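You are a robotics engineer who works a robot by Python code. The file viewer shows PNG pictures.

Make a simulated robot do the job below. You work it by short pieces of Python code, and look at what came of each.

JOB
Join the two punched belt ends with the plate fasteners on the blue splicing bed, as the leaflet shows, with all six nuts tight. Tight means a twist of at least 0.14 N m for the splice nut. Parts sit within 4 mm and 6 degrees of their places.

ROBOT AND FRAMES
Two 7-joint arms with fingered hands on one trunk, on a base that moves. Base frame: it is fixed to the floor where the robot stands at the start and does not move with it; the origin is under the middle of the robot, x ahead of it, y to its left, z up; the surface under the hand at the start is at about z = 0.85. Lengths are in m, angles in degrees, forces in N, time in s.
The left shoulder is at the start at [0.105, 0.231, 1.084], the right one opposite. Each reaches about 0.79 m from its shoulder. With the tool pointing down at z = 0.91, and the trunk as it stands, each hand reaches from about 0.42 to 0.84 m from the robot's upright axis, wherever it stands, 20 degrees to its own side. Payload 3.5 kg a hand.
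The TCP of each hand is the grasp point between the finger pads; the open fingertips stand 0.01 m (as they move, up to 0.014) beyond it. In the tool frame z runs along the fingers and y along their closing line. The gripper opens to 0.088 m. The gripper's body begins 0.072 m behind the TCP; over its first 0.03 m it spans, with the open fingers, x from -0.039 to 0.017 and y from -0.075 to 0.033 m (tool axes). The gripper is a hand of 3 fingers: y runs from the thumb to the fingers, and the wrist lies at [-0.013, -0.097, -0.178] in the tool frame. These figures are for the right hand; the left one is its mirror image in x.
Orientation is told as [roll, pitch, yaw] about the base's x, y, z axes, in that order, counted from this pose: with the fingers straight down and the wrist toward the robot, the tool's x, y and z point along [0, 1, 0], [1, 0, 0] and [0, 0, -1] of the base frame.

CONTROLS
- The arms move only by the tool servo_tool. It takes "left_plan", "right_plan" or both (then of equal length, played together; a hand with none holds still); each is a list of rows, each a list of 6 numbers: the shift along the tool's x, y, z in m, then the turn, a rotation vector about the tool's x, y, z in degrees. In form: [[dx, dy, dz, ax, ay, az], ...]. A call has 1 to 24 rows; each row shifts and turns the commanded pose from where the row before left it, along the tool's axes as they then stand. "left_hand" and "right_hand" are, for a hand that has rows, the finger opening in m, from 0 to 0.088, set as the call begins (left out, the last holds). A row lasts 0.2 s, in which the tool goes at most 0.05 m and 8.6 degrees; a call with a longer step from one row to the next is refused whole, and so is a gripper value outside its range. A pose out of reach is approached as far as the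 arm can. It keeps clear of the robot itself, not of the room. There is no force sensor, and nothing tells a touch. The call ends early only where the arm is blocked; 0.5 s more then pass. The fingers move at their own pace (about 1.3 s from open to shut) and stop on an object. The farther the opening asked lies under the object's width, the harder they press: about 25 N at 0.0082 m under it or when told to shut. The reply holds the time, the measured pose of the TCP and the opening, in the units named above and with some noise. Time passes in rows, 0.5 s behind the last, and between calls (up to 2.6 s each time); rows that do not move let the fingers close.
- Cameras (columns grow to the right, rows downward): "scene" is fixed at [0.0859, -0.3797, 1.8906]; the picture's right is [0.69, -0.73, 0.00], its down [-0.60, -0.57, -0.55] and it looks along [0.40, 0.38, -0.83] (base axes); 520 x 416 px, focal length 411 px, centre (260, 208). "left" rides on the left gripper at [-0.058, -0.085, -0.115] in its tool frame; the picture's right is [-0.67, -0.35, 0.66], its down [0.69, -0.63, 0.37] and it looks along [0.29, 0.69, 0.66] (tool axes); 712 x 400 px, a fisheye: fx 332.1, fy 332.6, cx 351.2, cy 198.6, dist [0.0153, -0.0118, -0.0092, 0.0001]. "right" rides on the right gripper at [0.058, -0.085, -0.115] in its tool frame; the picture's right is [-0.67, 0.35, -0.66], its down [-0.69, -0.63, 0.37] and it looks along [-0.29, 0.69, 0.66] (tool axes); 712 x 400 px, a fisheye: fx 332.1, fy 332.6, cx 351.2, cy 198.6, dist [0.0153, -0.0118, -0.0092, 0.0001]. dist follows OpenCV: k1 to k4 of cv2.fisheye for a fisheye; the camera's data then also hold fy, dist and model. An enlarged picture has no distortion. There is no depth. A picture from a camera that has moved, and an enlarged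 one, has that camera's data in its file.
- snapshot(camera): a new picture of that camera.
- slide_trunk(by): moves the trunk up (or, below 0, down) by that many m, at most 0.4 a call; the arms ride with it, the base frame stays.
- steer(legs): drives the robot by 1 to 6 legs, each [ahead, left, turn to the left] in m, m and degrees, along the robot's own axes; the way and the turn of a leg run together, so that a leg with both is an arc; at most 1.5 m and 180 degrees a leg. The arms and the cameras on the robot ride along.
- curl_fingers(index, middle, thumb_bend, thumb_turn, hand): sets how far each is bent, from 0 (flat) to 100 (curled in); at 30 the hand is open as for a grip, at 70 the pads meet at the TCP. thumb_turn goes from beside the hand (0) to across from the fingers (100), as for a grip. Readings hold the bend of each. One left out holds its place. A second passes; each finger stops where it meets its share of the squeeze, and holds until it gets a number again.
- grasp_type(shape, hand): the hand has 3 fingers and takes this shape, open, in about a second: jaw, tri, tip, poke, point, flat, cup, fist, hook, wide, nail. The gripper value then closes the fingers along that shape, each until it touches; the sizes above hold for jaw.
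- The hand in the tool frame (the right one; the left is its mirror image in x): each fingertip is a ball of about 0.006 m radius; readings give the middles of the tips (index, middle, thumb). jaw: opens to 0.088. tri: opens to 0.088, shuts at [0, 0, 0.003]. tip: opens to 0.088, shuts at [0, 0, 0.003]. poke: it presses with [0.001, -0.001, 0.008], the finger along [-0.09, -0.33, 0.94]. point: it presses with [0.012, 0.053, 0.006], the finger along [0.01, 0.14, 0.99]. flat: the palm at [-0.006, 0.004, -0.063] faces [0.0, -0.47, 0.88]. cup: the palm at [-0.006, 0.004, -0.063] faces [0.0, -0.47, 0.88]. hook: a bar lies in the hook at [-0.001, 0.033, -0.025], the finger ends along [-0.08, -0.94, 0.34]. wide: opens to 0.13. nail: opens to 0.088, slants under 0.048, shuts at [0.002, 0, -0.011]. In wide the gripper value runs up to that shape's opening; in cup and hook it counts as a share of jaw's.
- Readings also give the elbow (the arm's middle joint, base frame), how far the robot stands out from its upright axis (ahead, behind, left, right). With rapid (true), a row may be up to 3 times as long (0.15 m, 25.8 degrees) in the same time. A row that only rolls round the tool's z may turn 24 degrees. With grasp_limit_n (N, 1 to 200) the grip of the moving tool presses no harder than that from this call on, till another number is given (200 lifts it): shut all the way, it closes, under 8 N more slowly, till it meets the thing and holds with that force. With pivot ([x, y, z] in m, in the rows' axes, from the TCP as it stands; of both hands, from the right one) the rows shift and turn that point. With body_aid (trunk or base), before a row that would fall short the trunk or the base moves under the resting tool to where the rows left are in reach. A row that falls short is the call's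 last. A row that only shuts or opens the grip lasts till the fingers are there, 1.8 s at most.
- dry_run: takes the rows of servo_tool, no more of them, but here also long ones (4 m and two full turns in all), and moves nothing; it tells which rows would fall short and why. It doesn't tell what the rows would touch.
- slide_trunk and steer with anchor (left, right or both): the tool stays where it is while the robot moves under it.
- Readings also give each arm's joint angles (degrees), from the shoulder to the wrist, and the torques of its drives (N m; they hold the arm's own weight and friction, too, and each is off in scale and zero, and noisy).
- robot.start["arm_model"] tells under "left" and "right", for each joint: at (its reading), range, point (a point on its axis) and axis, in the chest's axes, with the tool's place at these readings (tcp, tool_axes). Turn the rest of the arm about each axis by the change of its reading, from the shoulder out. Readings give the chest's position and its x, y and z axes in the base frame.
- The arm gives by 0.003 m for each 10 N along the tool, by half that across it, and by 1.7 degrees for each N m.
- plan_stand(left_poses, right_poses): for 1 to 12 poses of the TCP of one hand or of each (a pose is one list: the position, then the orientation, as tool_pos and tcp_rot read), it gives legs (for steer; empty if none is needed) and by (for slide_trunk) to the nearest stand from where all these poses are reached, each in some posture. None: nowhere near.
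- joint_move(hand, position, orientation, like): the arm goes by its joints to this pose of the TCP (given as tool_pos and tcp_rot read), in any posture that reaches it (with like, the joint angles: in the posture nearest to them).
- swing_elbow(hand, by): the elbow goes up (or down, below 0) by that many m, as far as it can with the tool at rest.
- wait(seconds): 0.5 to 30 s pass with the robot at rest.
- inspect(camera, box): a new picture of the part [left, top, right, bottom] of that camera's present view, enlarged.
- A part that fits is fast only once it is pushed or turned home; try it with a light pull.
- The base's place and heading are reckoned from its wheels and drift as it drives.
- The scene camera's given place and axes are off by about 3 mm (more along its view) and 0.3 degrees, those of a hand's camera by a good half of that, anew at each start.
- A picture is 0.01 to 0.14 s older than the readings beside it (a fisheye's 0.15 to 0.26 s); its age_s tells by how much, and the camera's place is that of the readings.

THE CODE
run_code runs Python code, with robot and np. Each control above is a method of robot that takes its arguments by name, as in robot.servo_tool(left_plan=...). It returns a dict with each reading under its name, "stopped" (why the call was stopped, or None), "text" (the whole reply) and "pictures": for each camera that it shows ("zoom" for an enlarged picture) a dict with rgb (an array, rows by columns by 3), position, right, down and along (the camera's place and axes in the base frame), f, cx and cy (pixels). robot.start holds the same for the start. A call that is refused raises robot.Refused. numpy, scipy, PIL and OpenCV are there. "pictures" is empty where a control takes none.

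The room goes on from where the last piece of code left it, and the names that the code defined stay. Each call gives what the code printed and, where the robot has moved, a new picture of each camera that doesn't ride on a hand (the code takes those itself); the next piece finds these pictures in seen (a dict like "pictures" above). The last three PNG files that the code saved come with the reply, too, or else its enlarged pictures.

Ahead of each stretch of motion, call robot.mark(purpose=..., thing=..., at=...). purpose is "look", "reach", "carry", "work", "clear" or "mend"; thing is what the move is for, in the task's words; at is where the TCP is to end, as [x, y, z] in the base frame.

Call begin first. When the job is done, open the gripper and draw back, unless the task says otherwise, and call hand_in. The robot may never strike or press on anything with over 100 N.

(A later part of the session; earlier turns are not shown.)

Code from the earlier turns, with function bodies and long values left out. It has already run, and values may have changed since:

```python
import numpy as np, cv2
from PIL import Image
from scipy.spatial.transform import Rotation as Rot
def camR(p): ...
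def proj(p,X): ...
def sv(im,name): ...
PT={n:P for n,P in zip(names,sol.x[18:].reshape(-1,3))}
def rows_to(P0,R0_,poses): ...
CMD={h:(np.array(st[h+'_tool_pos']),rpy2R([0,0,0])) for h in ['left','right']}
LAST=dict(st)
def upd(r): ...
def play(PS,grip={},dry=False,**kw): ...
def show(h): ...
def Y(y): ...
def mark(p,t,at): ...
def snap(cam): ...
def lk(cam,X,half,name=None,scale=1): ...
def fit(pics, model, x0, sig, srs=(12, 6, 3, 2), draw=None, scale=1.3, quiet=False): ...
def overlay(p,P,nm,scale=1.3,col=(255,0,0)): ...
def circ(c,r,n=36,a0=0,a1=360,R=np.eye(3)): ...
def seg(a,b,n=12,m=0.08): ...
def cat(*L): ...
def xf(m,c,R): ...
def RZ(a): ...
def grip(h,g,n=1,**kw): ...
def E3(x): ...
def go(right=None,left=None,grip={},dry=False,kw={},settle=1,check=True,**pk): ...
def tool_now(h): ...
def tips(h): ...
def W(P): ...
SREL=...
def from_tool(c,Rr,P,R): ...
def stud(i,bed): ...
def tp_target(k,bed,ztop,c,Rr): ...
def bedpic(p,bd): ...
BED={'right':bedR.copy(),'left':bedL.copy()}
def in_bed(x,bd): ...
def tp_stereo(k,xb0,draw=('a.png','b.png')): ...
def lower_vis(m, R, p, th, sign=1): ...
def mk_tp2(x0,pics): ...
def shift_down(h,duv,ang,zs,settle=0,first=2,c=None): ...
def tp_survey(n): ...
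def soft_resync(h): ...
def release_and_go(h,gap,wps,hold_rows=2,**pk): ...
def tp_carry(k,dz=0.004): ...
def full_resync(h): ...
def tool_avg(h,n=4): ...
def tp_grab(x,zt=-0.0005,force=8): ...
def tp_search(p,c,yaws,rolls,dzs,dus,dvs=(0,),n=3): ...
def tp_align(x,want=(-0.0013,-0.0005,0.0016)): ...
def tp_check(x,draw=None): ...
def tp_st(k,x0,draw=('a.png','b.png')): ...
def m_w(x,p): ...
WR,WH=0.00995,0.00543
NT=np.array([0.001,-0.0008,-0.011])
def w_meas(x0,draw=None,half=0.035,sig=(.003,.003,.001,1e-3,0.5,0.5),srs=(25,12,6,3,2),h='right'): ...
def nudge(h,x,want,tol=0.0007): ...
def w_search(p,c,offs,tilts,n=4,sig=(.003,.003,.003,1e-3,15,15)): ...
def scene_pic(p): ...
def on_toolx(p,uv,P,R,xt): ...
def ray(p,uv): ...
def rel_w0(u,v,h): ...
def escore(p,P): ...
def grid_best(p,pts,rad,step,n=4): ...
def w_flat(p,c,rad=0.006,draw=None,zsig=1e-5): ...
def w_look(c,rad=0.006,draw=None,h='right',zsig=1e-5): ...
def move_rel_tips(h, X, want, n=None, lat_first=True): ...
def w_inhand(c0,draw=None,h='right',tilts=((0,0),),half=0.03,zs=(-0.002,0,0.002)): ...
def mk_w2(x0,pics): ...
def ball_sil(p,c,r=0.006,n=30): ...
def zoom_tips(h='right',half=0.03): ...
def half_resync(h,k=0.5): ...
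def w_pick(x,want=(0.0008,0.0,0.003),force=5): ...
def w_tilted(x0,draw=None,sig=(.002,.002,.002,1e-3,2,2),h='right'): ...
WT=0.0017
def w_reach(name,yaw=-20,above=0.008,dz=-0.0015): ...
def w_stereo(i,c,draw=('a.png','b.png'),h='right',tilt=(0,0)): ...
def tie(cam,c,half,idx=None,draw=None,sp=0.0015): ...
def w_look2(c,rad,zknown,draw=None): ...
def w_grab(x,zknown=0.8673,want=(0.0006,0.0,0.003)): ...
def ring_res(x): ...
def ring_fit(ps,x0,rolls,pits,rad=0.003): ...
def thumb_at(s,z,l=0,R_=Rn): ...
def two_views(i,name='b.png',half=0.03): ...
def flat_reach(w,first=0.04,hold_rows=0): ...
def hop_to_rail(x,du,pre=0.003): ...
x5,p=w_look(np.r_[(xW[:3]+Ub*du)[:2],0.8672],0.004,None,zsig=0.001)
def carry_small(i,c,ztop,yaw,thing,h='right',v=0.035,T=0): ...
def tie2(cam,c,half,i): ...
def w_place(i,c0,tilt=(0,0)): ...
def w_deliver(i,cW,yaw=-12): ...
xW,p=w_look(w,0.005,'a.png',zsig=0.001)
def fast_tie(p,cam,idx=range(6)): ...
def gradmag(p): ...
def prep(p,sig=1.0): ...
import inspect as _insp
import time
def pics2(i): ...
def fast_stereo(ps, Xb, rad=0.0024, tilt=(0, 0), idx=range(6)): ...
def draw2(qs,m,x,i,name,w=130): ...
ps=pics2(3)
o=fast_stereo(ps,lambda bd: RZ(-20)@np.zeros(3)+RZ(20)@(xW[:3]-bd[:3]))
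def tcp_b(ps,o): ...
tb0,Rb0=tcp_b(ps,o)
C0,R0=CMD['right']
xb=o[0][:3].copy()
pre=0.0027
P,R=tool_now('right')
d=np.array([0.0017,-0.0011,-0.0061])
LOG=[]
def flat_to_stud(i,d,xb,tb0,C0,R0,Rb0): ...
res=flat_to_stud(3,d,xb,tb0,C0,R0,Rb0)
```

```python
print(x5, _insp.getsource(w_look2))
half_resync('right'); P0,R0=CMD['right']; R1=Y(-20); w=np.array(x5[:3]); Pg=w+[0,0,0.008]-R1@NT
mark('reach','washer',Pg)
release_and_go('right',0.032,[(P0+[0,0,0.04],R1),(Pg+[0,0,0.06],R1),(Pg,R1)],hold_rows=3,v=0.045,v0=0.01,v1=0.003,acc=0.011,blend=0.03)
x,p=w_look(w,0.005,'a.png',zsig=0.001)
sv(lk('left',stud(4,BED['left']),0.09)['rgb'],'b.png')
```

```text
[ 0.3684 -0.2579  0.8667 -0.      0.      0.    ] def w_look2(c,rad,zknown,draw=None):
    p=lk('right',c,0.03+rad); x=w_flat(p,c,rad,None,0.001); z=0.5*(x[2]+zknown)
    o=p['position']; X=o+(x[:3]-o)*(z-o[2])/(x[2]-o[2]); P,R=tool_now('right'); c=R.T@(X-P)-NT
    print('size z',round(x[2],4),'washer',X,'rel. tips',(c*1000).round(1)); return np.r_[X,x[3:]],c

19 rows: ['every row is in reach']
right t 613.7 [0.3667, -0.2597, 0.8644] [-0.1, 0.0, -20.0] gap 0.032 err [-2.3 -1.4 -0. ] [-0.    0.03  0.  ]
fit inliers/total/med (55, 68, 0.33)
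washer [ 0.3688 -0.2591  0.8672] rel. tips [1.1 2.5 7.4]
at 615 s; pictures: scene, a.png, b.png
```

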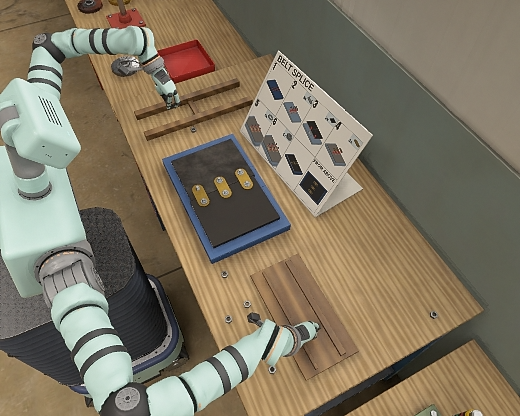

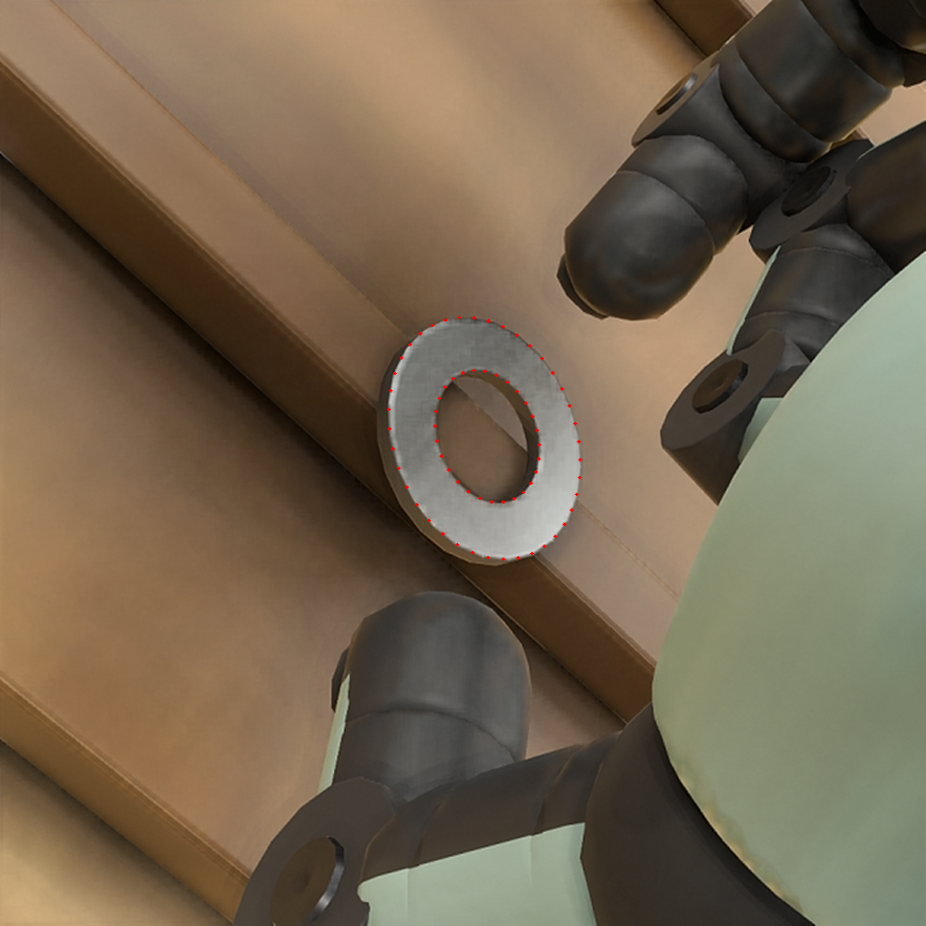

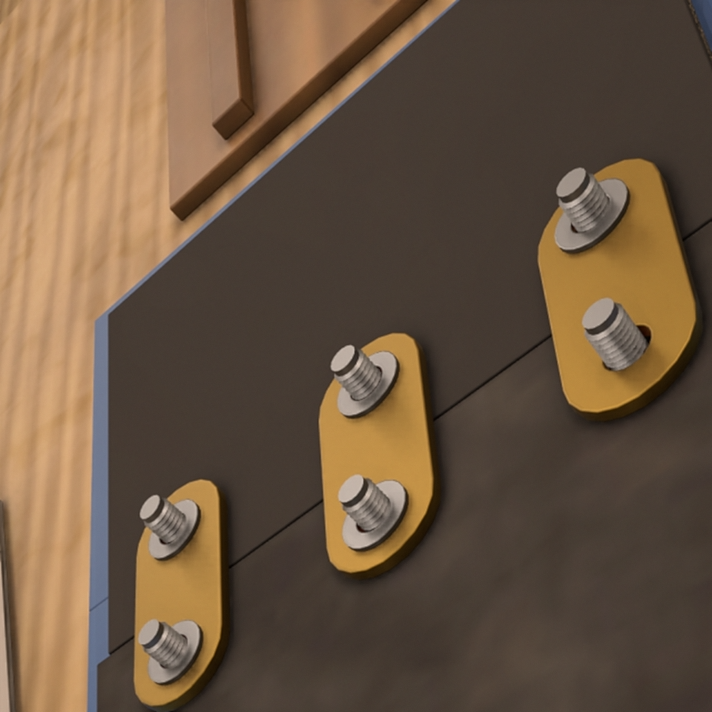

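```python
xW,cW=w_grab(x,zknown=0.8671,want=(0.0005,-0.0005,0.0032))
print(LAST['right_finger_gap'])
LOG=[]
def deliver_fast(i,c,tilt,yaw=-16):
    T=float(np.clip(-tilt[1]*0.5,-6,6))
    carry_small(i,c,0.028+0.008,yaw,'washer',T=T)
    for k in range(2):
        if LAST['right_finger_gap']<0.0105: return 'lost'
        ps=pics2(i); P,Rt=tool_now('right'); o=fast_stereo(ps,lambda bd: RZ(20)@(P+Rt@(NT+c)-bd[:3]),tilt=(tilt[0],tilt[1]+T)); LOG.append((ps,o))
        e=o[0][:3]-SREL[i]; print('over stud',(e*1000).round(1),o[0][4:].round(1),o[1],'hand alone',((o[5][:3]-SREL[i])*1000).round(1))
        if not(np.abs(e[:2]).max()<0.006 and 0.0005<e[2]<0.014 and o[1][0]>55): return 'doubtful'
        if np.linalg.norm(e[:2])<0.002 and e[2]<0.006 or k==1: break
        c=c+Rt.T@RZ(-20)@(o[0][:3]-o[5][:3]); z1=max(0,e[2]-0.004); shift_down('right',-e[:2],0,[z1*0.5,z1])
    dz=e[2]+0.028-0.0215
    shift_down('right',-e[:2],0,[0.0003]+list(np.linspace(0,dz,4)[1:]),first=1); return 'in'
if 0.0115<LAST['right_finger_gap']<0.0165 and xW[5]<5 and abs(xW[4])<10:
    print(deliver_fast(0,cW,xW[4:6])); two_views(0,'b.png')
    if LOG: draw2(LOG[-1][1][3],LOG[-1][1][4],LOG[-1][1][0],0,'a.png')
```

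```text
fit inliers/total/med (48, 68, 0.27)
size z 0.8673 washer [ 0.3688 -0.2596  0.8672] rel. tips [0.6 2.6 7.4]
fit inliers/total/med (45, 68, 0.22)
size z 0.8678 washer [ 0.3688 -0.2592  0.8675] rel. tips [0.7 0.2 5.2]
fit inliers/total/med (45, 68, 0.25)
size z 0.8673 washer [ 0.3706 -0.2598  0.8672] rel. tips [ 0.4 -0.6  3.5]
right t 621.5 [0.3699, -0.261, 0.8602] [-0.1, 0.0, -20.0] gap 0.0152 err [-0.8 -1.4  1.9] [0.04 0.01 0.09]
[73.0, 94.0, 50.0, 100.0] [[0.0018, 0.0112, -0.0105], [-0.0069, -0.0033, -0.0397], [0.002, -0.0174, -0.0121]]
right t 622.4 [0.3695, -0.2617, 0.8647] [-0.1, 0.0, -20.0] gap 0.0147 err [-1.1 -0.4  1.6] [-0.02 -0.04 -0.02]
[[0.0018, 0.0112, -0.0105], [-0.0073, -0.0028, -0.0418], [0.0025, -0.0159, -0.0123]]
fit inliers/total/med (33, 68, 0.24)
washer [  0.3692  -0.2581   0.8712 -20.0193  -2.6448  -9.9591] rel. tips [ 0.6 -1.8  4.3]
0.0147
right t 628.5 [0.4891, 0.2457, 0.908] [-0.1, 4.8, -16.0] gap 0.0125 err [0.3 0.9 0.1] [-0.12 -0.33 -0.02]
over stud [-2.7  1.1  8.8] [-2.6 -7.5] (84, 162, 0.27) hand alone [-0.7  0.1  6.9]
right t 629.8 [0.4917, 0.2423, 0.9023] [-0.1, 4.8, -16.0] gap 0.0125 err [ 0.1 -0.6 -0.6] [-0.05 -0.22 -0.07]
over stud [0.9 0.2 4.1] [-3.4 -8.2] (73, 162, 0.37) hand alone [ 1.4 -0.   3.7]
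right t 631.4 [0.4919, 0.2438, 0.8931] [-0.1, 4.8, -16.0] gap 0.01 err [-0.7  0.6 -1.4] [-0.01 -0.22 -0.02]
in
at 632 s; pictures: scene, c.png, b.png, a.png
```

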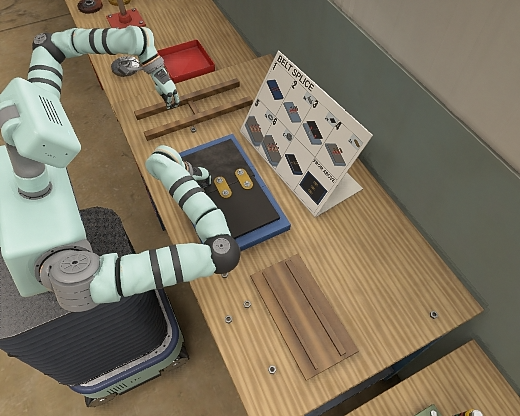

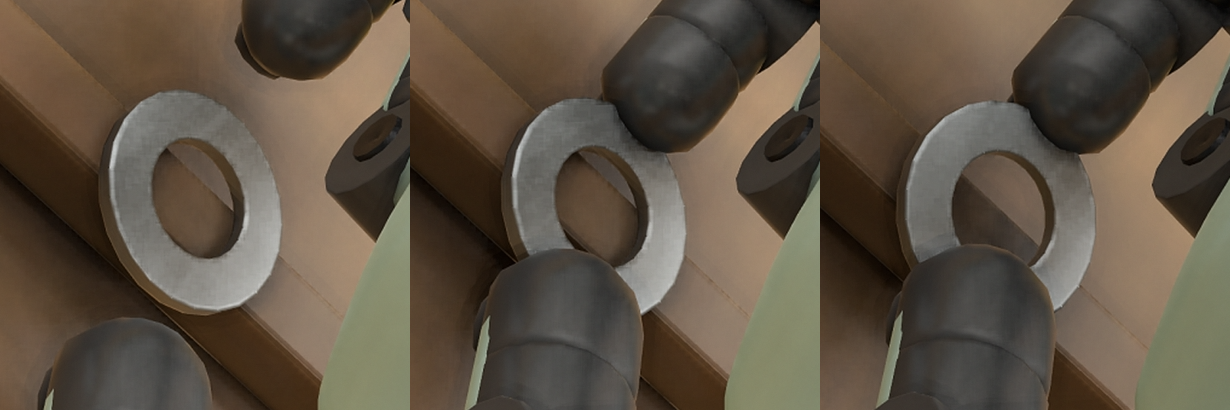

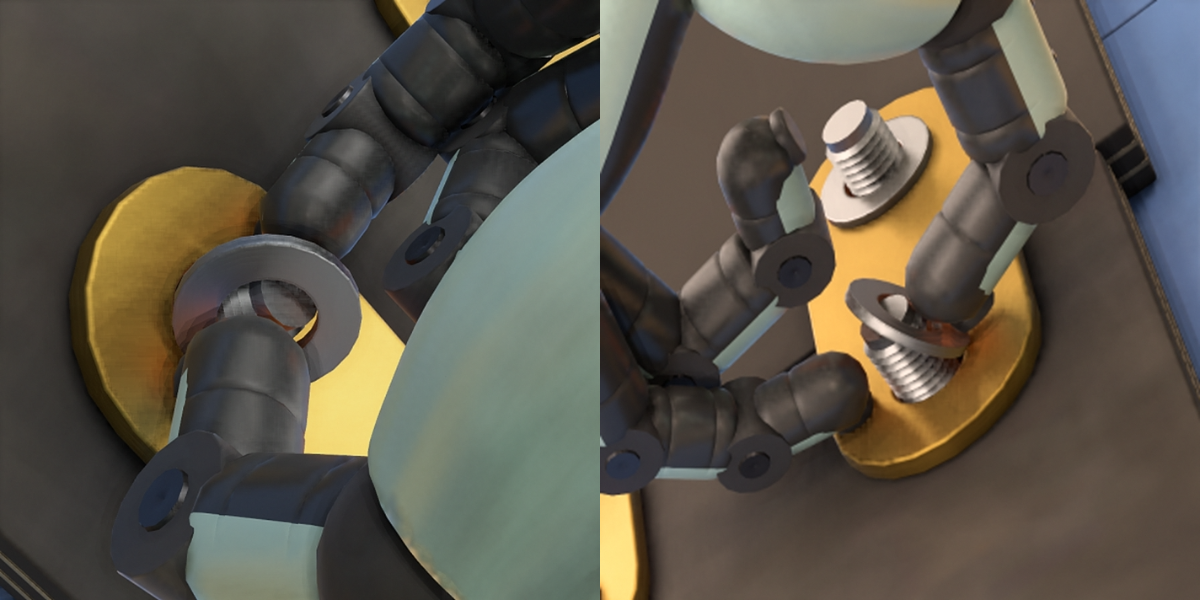

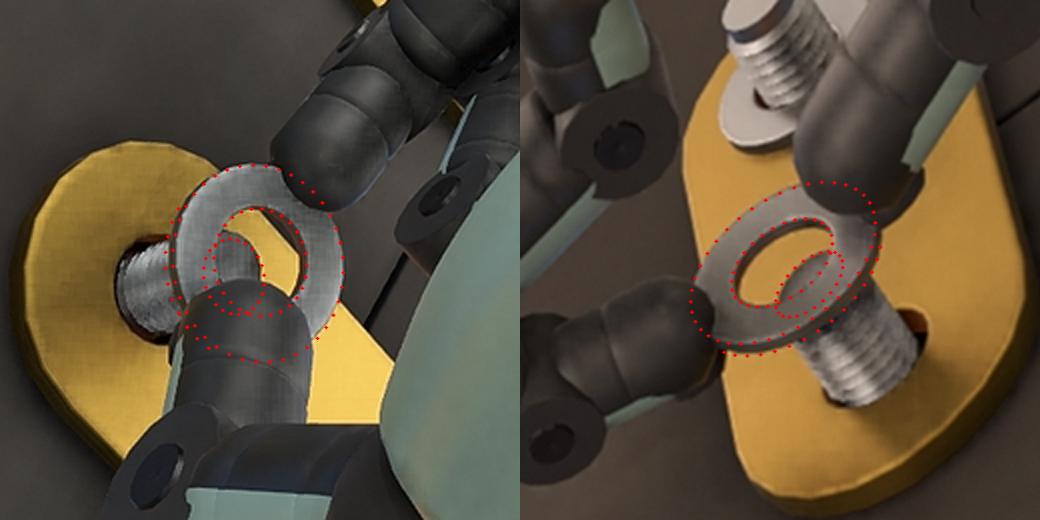

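```python
i=0
ps=pics2(0); ties=[fast_tie(p,c,[1,2,3,4,5]) for p,c in zip(ps,('right','left'))]; print(ties)
qs=[bedpic(p,t[0]) for p,t in zip(ps,ties)]
xr=ring_fit(qs,SREL[0]+[0.0,0,0.001],(-15,0,15),(-55,-45,-35,-25))
draw2(qs,m_w,xr,0,'a.png')
P,R=tool_now('right'); tb=(tips('right')-ties[0][0][:3])@RZ(-20)-SREL[0]; print('tips rel stud',(tb*1000).round(1)); print(LAST['right_finger_gap'],LAST['right_bend'])
two_views(0,'b.png',0.02)
```

```text
[(array([  0.5446,   0.2009,   0.8792, -19.9789]), (36, 120, 0.1)), (array([  0.548 ,   0.1961,   0.8795, -20.6664]), (59, 120, 0.21))]
29 [ 2.3 -1.7 -2. ] [-12.4 -56.8]
28 [ 2.   2.9 -1.9] [ 15.3 -46.5]
25 [ 1.  -0.4  0.4] [-12.2 -40.5]
tips rel stud [[14.   1.3 -5.6]
 [ 5.8 -9.7 26.5]
 [-8.8 -1.8 -2.2]]
0.01 [74.0, 95.0, 50.0, 100.0]
at 636 s; pictures: a.png, b.png
```

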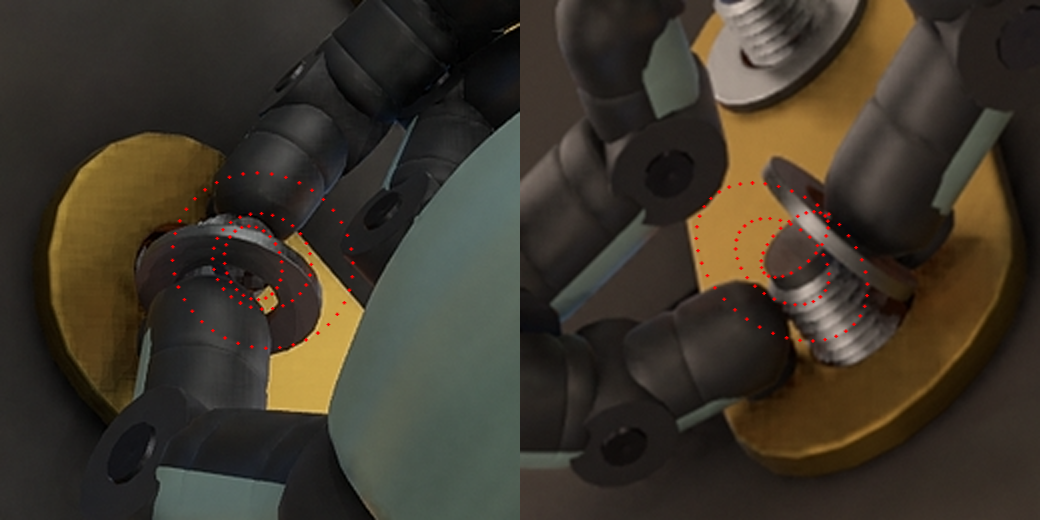

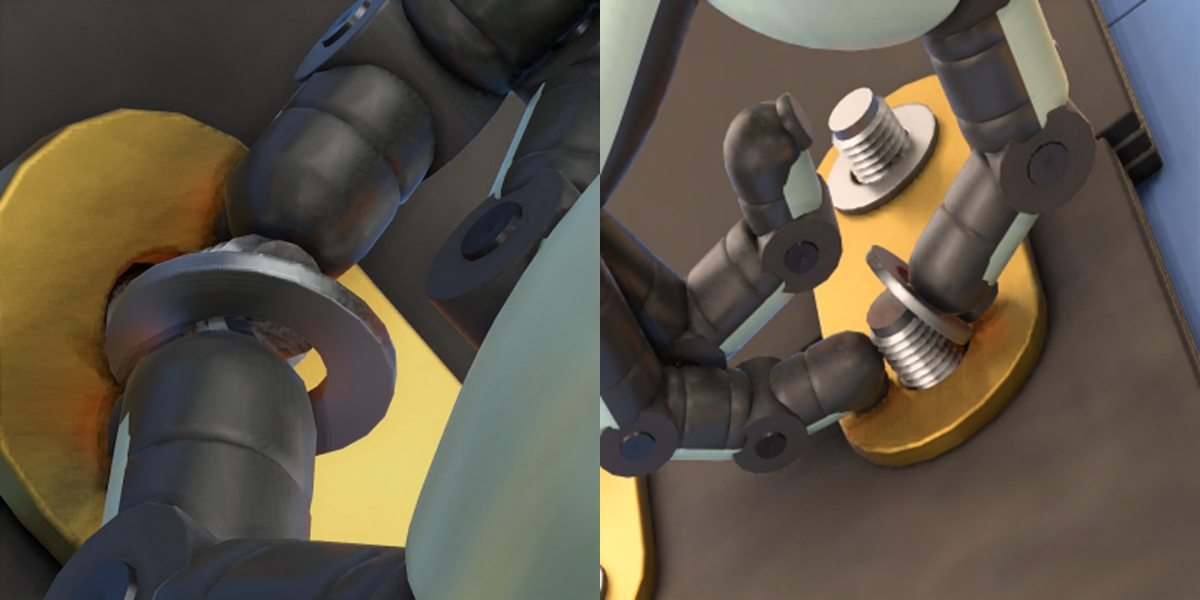

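```python
print(LAST['right_fingertips'])
P0,R0=CMD['right']; mark('mend','washer',P0+[0,0,0.011])
play({'right':[(P0+[0,0,z],R0) for z in (0,0,0.003,0.007,0.011)]},{'right':0.021}); show('right'); print(LAST['right_fingertips'])
two_views(0,'b.png',0.022)
```

```text
[[0.003, 0.0088, -0.0105], [-0.0073, -0.0028, -0.0418], [0.0015, -0.0144, -0.012]]
right t 637.9 [0.4922, 0.2432, 0.9036] [-0.1, 4.8, -16.0] gap 0.0212 err [-0.2 -1.1 -1.4] [-0.04 -0.21  0.05]
[[0.0021, 0.0151, -0.0111], [-0.0067, -0.0038, -0.0403], [0.002, -0.0179, -0.0106]]
at 638 s; pictures: scene, b.png
```

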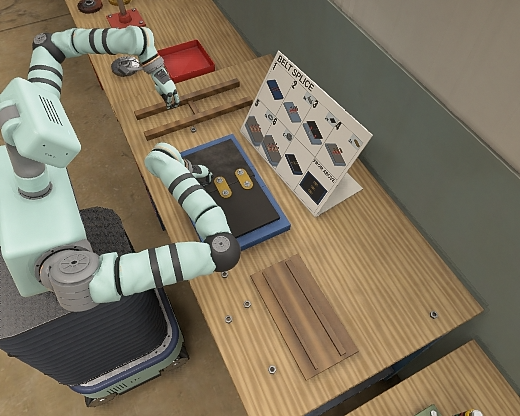

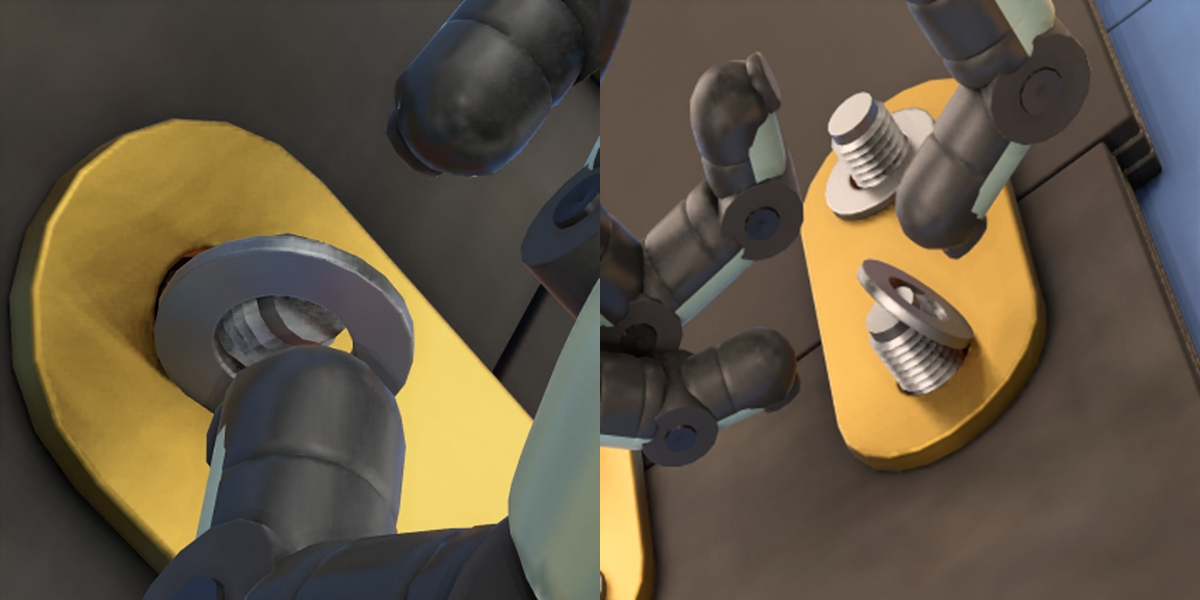

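```python
qs=[tie('right',SREL[0]*[0.3,0.0,1],0.085,[1,2,3,4,5]),tie('left',SREL[0]*[0.3,0.3,1],0.09,[1,2,3,4,5])]
i=0
def thick_ring(x,p): 
    o=circ([0,0,0],WR,40); return xf(cat(o,circ([0,0,0],WH,28),(o[0]-[0,0,WT],o[1])),x[:3],E3(x))
res=[]
for roll in (-20,-10,0,10,20):
  for pit in (-70,-62,-54,-46):
    x1=np.r_[SREL[0]+[-0.004,0,-0.002],0,roll,pit]; pts=thick_ring(x1,None)[0]
    g=np.arange(-0.003,0.0031,0.0005); D=np.array([[a,b,z] for a in g for b in g for z in g]); s=sum(escore(p,pts[None]+D[:,None]) for p in qs)
    x,q=fit(qs,thick_ring,x1+np.r_[D[np.argmax(s)],0,0,0],[.002,.002,.002,1e-3,6,6],srs=(6,3,2),quiet=True); res.append((q[0],x))
res.sort(key=lambda t:-t[0])
for r_ in res[:4]: print(r_[0],((r_[1][:3]-SREL[0])*1000).round(1),r_[1][4:].round(1))
xr=res[0][1]
pos_b=qs[0]['position']; P,R=tool_now('right'); praw=snap('right')['position']
tb=(tips('right')-praw)@RZ(-20)+pos_b; print('tips rel stud',((tb-SREL[0])*1000).round(1))
def ballc(c,p,r=0.006):
    d=c-p['position']; d/=np.linalg.norm(d); a=np.cross(d,[0,0,1]); a/=np.linalg.norm(a); return circ(c,r,30,R=np.c_[a,np.cross(d,a),d])
draw2(qs,lambda x,p: cat(thick_ring(x,p),ballc(tb[2],p),ballc(tb[0],p)),xr,0,'a.png',w=150)
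```

```text
right tied [  0.546    0.1994   0.8773 -19.9865] (25, 120, 0.25)
left tied [  0.5484   0.1991   0.881  -20.3954] (57, 120, 0.23)
70 [-3.2 -1.9 -2. ] [  8.5 -63.4]
62 [-3.9 -0.7 -0.8] [ 10.6 -69.1]
56 [-2.1 -3.  -4.3] [  5.4 -48.3]
56 [-3.4 -0.8 -1.1] [ 20.2 -61.3]
tips rel stud [[ 19.8   0.2   6.9]
 [  4.1  -9.7  37.6]
 [-13.   -2.2   9.1]]
at 643 s; pictures: a.png
```

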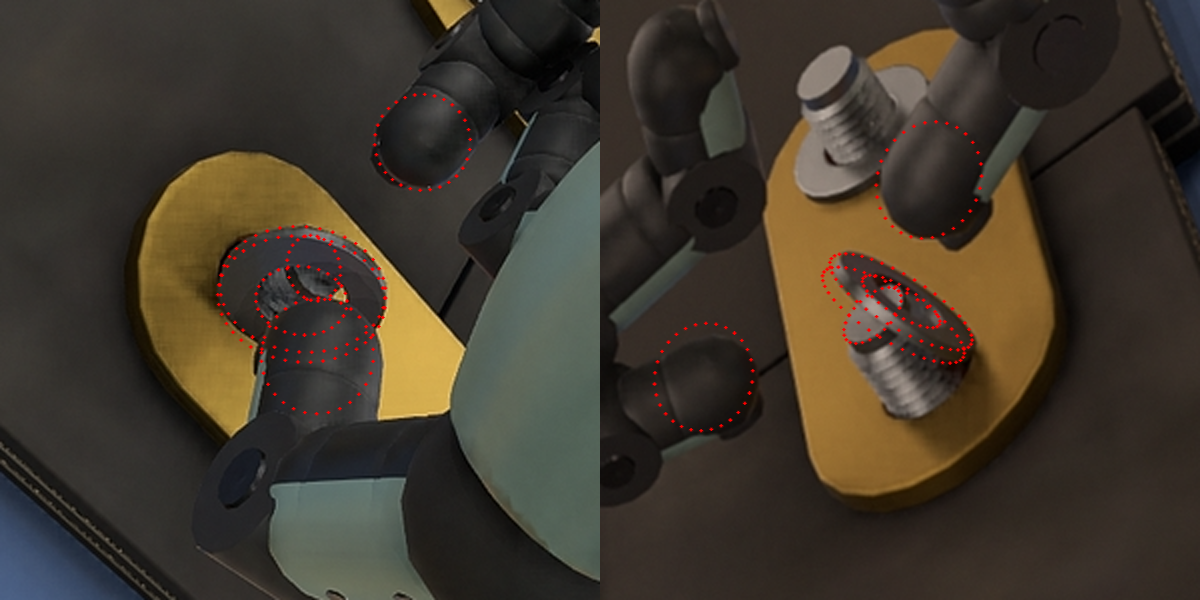

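```python
P0,R0=CMD['right']; sd=RZ(-20)@np.array([np.cos(np.radians(8)),np.sin(np.radians(8)),0])
PA=P0.copy(); mark('mend','washer',P0+sd*0.010)
play({'right':[(P0+sd*s+[0,0,z],R0) for s,z in ((0,0),(0.0015,-0.0004),(0.004,-0.0006),(0.007,-0.0008),(0.010,-0.001))]},{'right':0.012},grasp_limit_n=5); show('right'); print(LAST['right_fingertips'])
two_views(0,'b.png',0.022)
```

```text
right t 644.6 [0.5018, 0.2425, 0.9032] [-0.1, 4.9, -16.0] gap 0.0118 err [-0.3  0.6 -0.6] [-0.04 -0.16  0.03]
[[0.0013, 0.0118, -0.0099], [-0.008, -0.0039, -0.0406], [0.002, -0.0118, -0.011]]
at 645 s; pictures: scene, b.png
```

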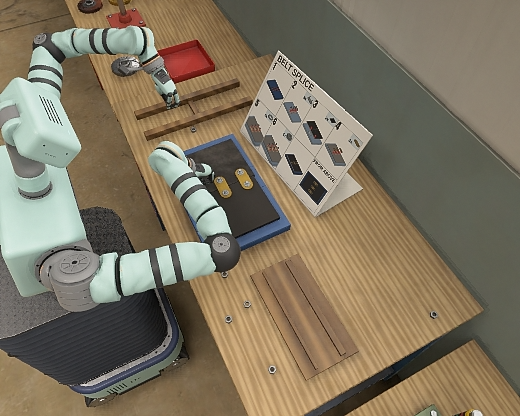

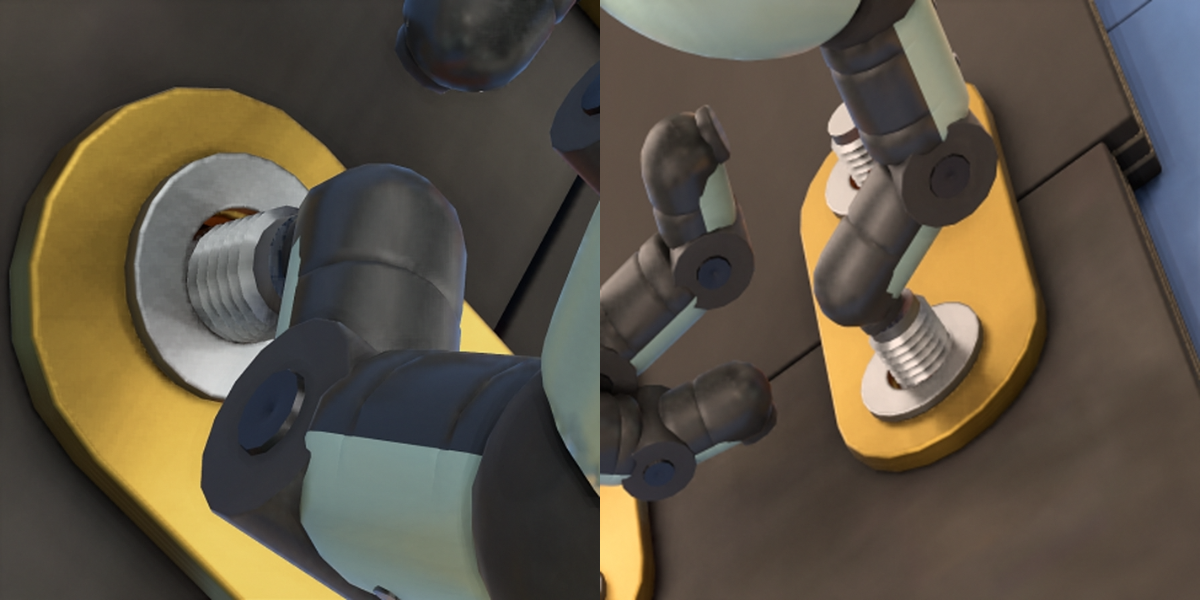

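```python
for k in range(1,7): print(k,W(PT['N%d'%k]))
z=lk('left',W(PT['N6']),0.016); sv(z['rgb'],'a.png')
print(LAST['text'][:1500])
```

```text
1 [0.363  0.007  0.8574]
2 [ 0.3446 -0.0965  0.8574]
3 [ 0.2832 -0.0897  0.8575]
4 [ 0.2688 -0.2533  0.8574]
5 [ 0.6536 -0.4665  0.8575]
6 [0.6677 0.475  0.8574]
clock: 644.6
left_tool_pos: [0.5995, 0.4784, 1.0016]
left_tcp_rot: [-0.4, 0.6, -85.6]
left_finger_gap: 0.0001
left_shape: jaw
left_bend: [72.0, 71.0, 73.0, 100.0]
left_fingertips: [[-0.0052, -0.0029, 0.0016], [0.0096, 0.0, 0.0032], [0.0012, 0.0, -0.0007]]
left_joint angles: [72.3, 95.4, -41.9, 111.9, 144.0, -78.4, -6.6]
left_joint torques: [10.06, 5.81, 8.95, -2.03, 0.06, 0.33, 0.05]
left_elbow: [0.4328, 0.8004, 1.135]
right_tool_pos: [0.5018, 0.2425, 0.9032]
right_tcp_rot: [-0.1, 4.9, -16.0]
right_finger_gap: 0.0118
right_shape: nail
right_bend: [73.0, 93.0, 50.0, 100.0]
right_fingertips: [[0.0013, 0.0118, -0.0099], [-0.008, -0.0039, -0.0406], [0.002, -0.0118, -0.011]]
right_joint angles: [92.9, 34.8, -64.8, 116.9, 98.3, -123.7, 134.1]
right_joint torques: [12.86, 2.93, 5.52, 0.51, -0.37, -0.2, 0.07]
right_elbow: [0.3363, -0.0215, 1.0501]
right joints allow a turn about the tool's z of: [70.0, -150.0]
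trunk travel left (down, up): [-0.154, 0.3]
robot x, y, heading: [0.0652, 0.3875, -20.6]
stands out: [0.511, 0.255, 0.586, 0.347]
chest position: [0.1063, 0.3743, 1.0718]
chest axes: [[0.9095, -0.3402, -0.2387], [0.3501, 0.9367, -0.0013], [0.224, -0.0824, 0.9711]]
at 647 s; pictures: a.png
```

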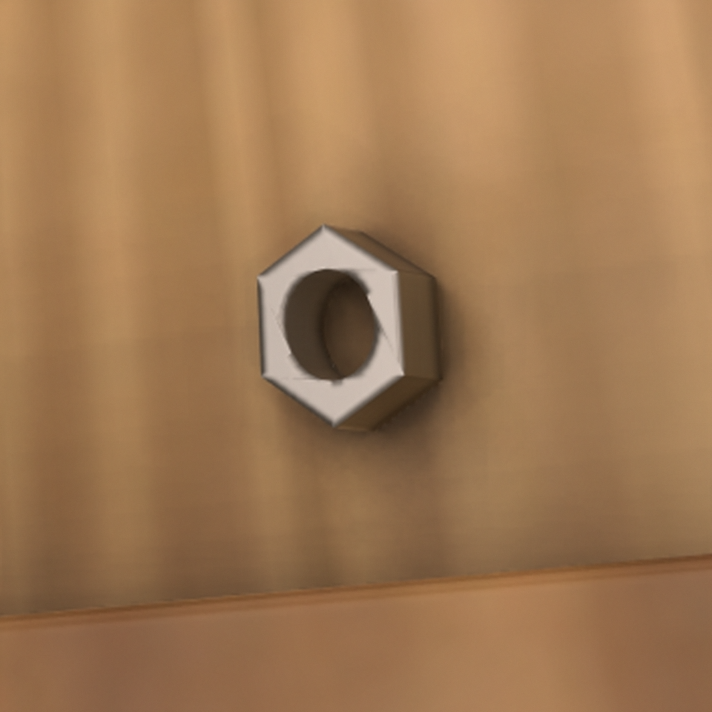

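```python
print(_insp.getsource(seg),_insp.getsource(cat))
NAF,NH,NB=0.017,0.008,0.00525
def hexv(af,z=0): 
    a=np.radians(30+60*np.arange(6)); return np.c_[af/np.sqrt(3)*np.cos(a),af/np.sqrt(3)*np.sin(a),np.full(6,z)]
def nut_local(view,af=None,hgt=None,bore=None,n=7):
    # view: direction to the camera in the nut's frame; flats face 0,60,.. degrees; origin in the top face
    af=af or NAF; hgt=hgt or NH; bore=bore or NB; V=hexv(af); Pp=[];Tt=[]; s=np.linspace(0.1,0.9,n)[:,None]; vis=[]
    for k in range(6):
        a,b=V[k-1],V[k]; t=(b-a)/np.linalg.norm(b-a); nn=np.array([np.cos(np.radians(60*k)),np.sin(np.radians(60*k)),0]); v=nn@view>0.12; vis.append(v)
        Pp.append(a+(b-a)*s); Tt.append(np.tile(t,(n,1)))
        if v: Pp.append(a+(b-a)*s-[0,0,hgt]); Tt.append(np.tile(t,(n,1)))
    for k in range(6):
        if vis[k] or vis[(k+1)%6]: Pp.append(V[k]-np.linspace(0.15,0.85,4)[:,None]*[0,0,hgt]); Tt.append(np.tile([0,0,1.],(4,1)))
    c=circ([0,0,0],bore,24); return np.vstack(Pp+[c[0]]),np.vstack(Tt+[c[1]])
def EN(x): return Rot.from_euler('xy',[x[4],x[5]],degrees=True).as_matrix()@RZ(x[3])
def mk_nut(x0,pics,free=False):
    views={}
    for p in pics:
        d=np.array(p['position'])-x0[:3]; views[id(p)]=EN(x0).T@d/np.linalg.norm(d)
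    loc={k:nut_local(v) for k,v in views.items()}
    def m(x,p): return xf(nut_local(views[id(p)],*x[6:9]) if free else loc[id(p)],x[:3],EN(x))
    return m
def nut_flat(p,c,rad=0.005,zsig=1e-5,draw=None,angs=range(0,60,10),free=False):
    best=None
    for a in angs:
        x0=np.r_[c,a,0,0]; m=mk_nut(x0,[p]); pts=m(x0,p)[0]; d=grid_best(p,pts,rad,0.0004,n=1)[0]; s=escore(p,(pts+d)[None])[0]
        x0[:3]+=d
        try: x,q=fit([p],m,x0,[.003,.003,zsig,10,1e-3,1e-3],srs=(10,5,2),quiet=True)
        except Exception: continue
        if best is None or q[0]/q[1]>best[1][0]/best[1][1]: best=(x,q)
    x=best[0]; sig=[.003,.003,zsig,10,1e-3,1e-3]
    if free: x=np.r_[x,NAF,NH,NB]; sig+=[.001]*3
    x,q=fit([p],mk_nut(x,[p],free),x,sig,srs=(12,6,3,2) if free else (3,2),draw=[draw]); return x,q
x,q=nut_flat(z,W(PT['N6'])+[0,0,0.0005],0.005,draw='a.png',free=True); print(x)
# roll range at the studs
for i in range(6):
    S=stud(i,BED['right'])+[0,0,0.0]; out=[]
    for seq in ([ -20+a for a in range(0,181,10)],[-20-a for a in range(0,131,10)]):
        t=robot.dry_run(right_plan=rows_to(*CMD['right'],[(S,Y(y)) for y in seq]))['text'].split('\n')[0]; out.append(t[:150])
    print(i,out)
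```

```text
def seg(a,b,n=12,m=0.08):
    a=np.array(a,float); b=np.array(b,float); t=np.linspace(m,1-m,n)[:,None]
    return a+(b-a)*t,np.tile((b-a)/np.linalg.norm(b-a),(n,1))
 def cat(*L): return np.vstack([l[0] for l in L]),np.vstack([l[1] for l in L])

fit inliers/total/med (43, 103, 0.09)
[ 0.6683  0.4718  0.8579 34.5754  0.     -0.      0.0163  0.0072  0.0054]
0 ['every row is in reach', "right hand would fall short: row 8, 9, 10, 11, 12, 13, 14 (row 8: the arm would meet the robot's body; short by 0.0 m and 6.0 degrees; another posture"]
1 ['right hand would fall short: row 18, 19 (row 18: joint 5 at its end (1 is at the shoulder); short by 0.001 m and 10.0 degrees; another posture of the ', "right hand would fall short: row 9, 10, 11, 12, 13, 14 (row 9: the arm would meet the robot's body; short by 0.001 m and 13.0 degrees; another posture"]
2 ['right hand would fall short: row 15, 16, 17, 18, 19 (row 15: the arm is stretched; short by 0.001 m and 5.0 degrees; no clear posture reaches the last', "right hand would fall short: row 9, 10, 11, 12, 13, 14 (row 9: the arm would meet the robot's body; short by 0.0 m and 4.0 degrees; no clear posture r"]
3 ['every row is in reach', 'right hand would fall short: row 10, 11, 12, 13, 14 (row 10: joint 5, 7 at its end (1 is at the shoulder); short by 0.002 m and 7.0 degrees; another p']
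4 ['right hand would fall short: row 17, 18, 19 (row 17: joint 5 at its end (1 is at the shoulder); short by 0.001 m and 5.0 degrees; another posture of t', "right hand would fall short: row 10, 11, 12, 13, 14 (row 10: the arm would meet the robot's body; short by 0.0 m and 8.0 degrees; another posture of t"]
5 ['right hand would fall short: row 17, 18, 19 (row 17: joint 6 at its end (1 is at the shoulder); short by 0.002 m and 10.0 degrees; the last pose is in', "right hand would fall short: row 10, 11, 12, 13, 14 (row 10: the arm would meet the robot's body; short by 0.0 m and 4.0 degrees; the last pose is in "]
at 649 s; pictures: scene, a.png
```

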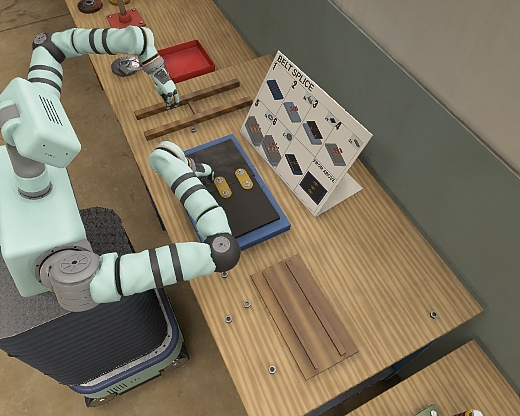

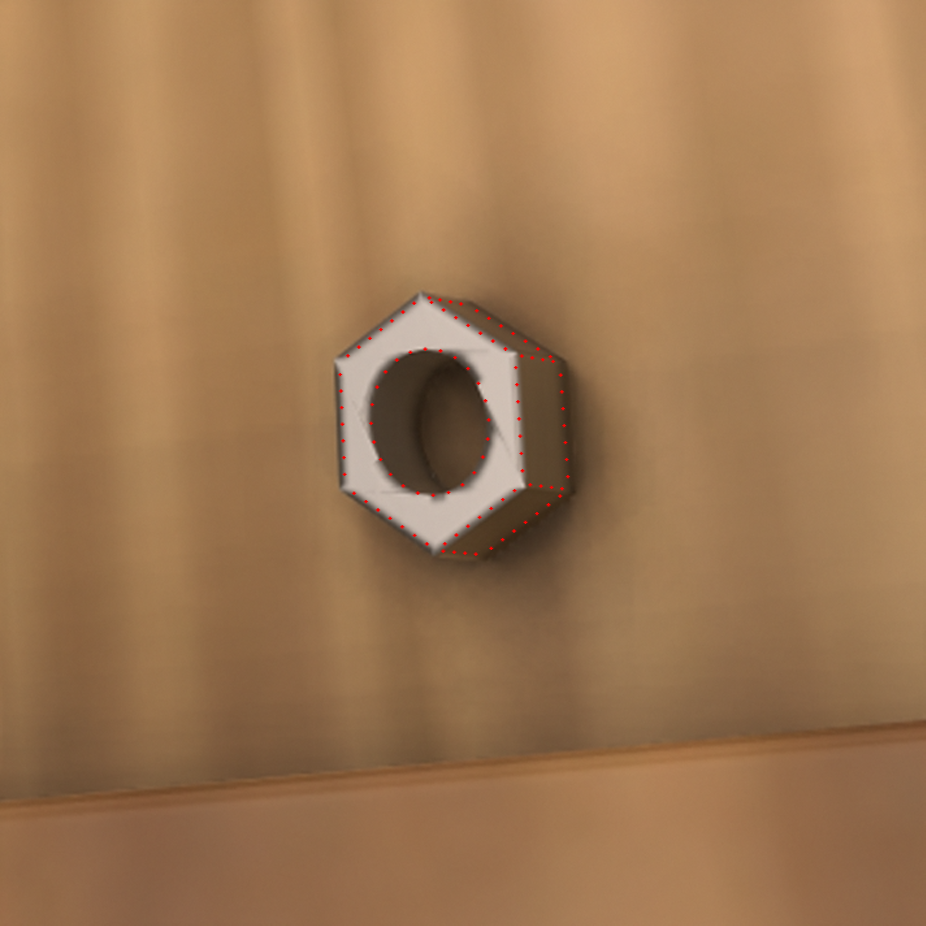

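```python
NAF,NH,NB=0.0164,0.0075,0.0054
half_resync('right'); P0,R0=CMD['right']; n1=W(PT['N1']); R1=Y(10)
mark('reach','splice nut',n1+[0,0,0.002])
go(right=[(P0+[0,0,0.04],Y(-14)),(np.r_[n1[:2],0.945],R1),(np.r_[n1[:2],0.893],R1)],v=0.045,v0=0.01,v1=0.008,acc=0.013,blend=0.03,settle=0)
r=upd(robot.grasp_type(shape='tip',hand='right')); show('right'); print(LAST['right_fingertips'],LAST['right_bend'])
p=lk('right',n1,0.03); xN,q=nut_flat(p,n1,0.006,zsig=0.001,draw='a.png'); print(xN)
sv(snap('right')['rgb'],'b.png')
```

```text
right t 654.0 [0.3623, 0.0065, 0.8955] [-0.2, 0.0, 9.9] gap 0.0118 err [-1.8 -1.3 -0.1] [-0.13 -0.01 -0.05]
right t 654.9 [0.3624, 0.0065, 0.8954] [-0.1, 0.0, 9.9] gap 0.0753 err [-1.7 -1.2 -0.2] [-0.08  0.01 -0.05]
[[-0.0007, 0.0472, 0.002], [-0.008, -0.0039, -0.0406], [0.0007, -0.0472, 0.0016]] [33.0, 93.0, 36.0, 98.0]
fit inliers/total/med (34, 103, 0.23)
[ 0.3587  0.0059  0.8604 43.9023 -0.      0.    ]
at 656 s; pictures: scene, a.png, b.png
```

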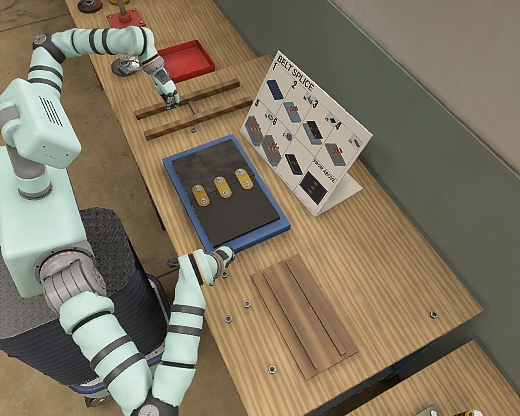

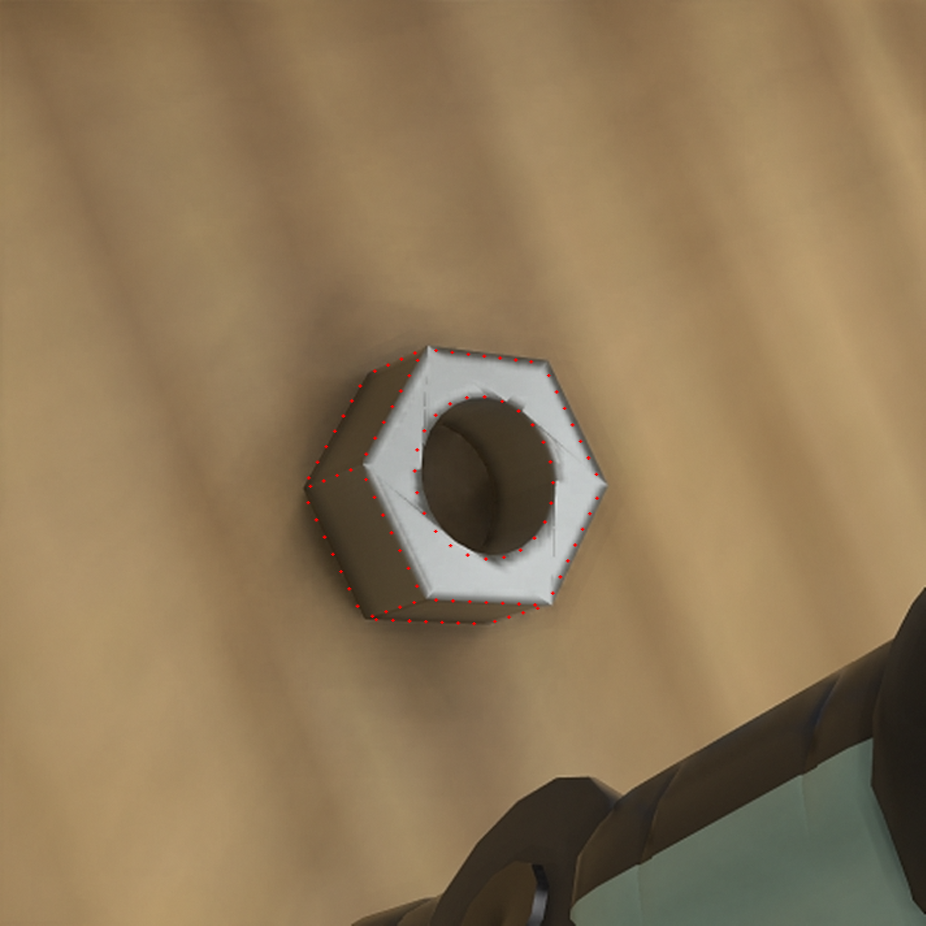

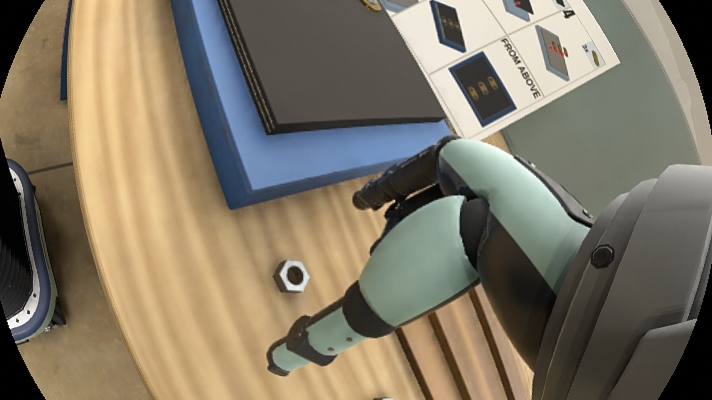

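```python
NAF,NH,NB,NAO=0.0162,0.0077,0.0053,0.017
def nut_local(view,af=None,hgt=None,bore=None,ao=None,n=7):
    af=af or NAF; hgt=hgt or NH; bore=bore or NB; ao=ao or NAO; V=hexv(af); O=hexv(ao); Pp=[];Tt=[]; s=np.linspace(0.12,0.88,n)[:,None]; vis=[]
    for k in range(6):
        a,b=V[k-1],V[k]; t=(b-a)/np.linalg.norm(b-a); nn=np.array([np.cos(np.radians(60*k)),np.sin(np.radians(60*k)),0]); v=nn@view>0.2; vis.append(v)
        Pp.append(a+(b-a)*s); Tt.append(np.tile(t,(n,1)))
        if v: Pp.append(O[k-1]+(O[k]-O[k-1])*s-[0,0,hgt]); Tt.append(np.tile(t,(n,1)))
    for k in range(6):
        if vis[k] or vis[(k+1)%6]: Pp.append(O[k]-np.linspace(0.2,0.85,4)[:,None]*[0,0,hgt]); Tt.append(np.tile([0,0,1.],(4,1)))
    c=circ([0,0,0],bore,24); return np.vstack(Pp+[c[0]]),np.vstack(Tt+[c[1]])
def mk_nut(x0,pics,free=False):
    views={}
    for p in pics:
        d=np.array(p['position'])-x0[:3]; views[id(p)]=EN(x0).T@d/np.linalg.norm(d)
    loc={k:nut_local(v) for k,v in views.items()}
    def m(x,p): return xf(nut_local(views[id(p)],*x[6:10]) if free else loc[id(p)],x[:3],EN(x))
    return m
for pic,c,ang,nm in ((p,xN[:3],xN[3],'a.png'),(z,np.array([0.6683,0.4718,0.8579]),34.6,'b.png')):
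    o=pic['position']; c=o+(c-o)*(0.8575-o[2])/(c[2]-o[2])
    x0=np.r_[c,ang,0,0,NAF,NH,NB,NAO]
    x,q=fit([pic],mk_nut(x0,[pic],True),x0,[.003,.003,1e-5,10,1e-3,1e-3,.001,.001,.001,.001],srs=(10,6,3,2),draw=[nm]); print(x[:4],x[6:]*1000)
    if nm=='a.png': xN=x[:6].copy()
```

```text
fit inliers/total/med (56, 103, 0.16)
[ 0.3607  0.005   0.8575 43.8004] [16.197   7.932   5.3584 16.8265]
fit inliers/total/med (42, 92, 0.15)
[ 0.6685  0.4717  0.8575 34.0597] [16.3568  6.3382  5.5073 17.2035]
at 656 s; pictures: a.png, b.png
```

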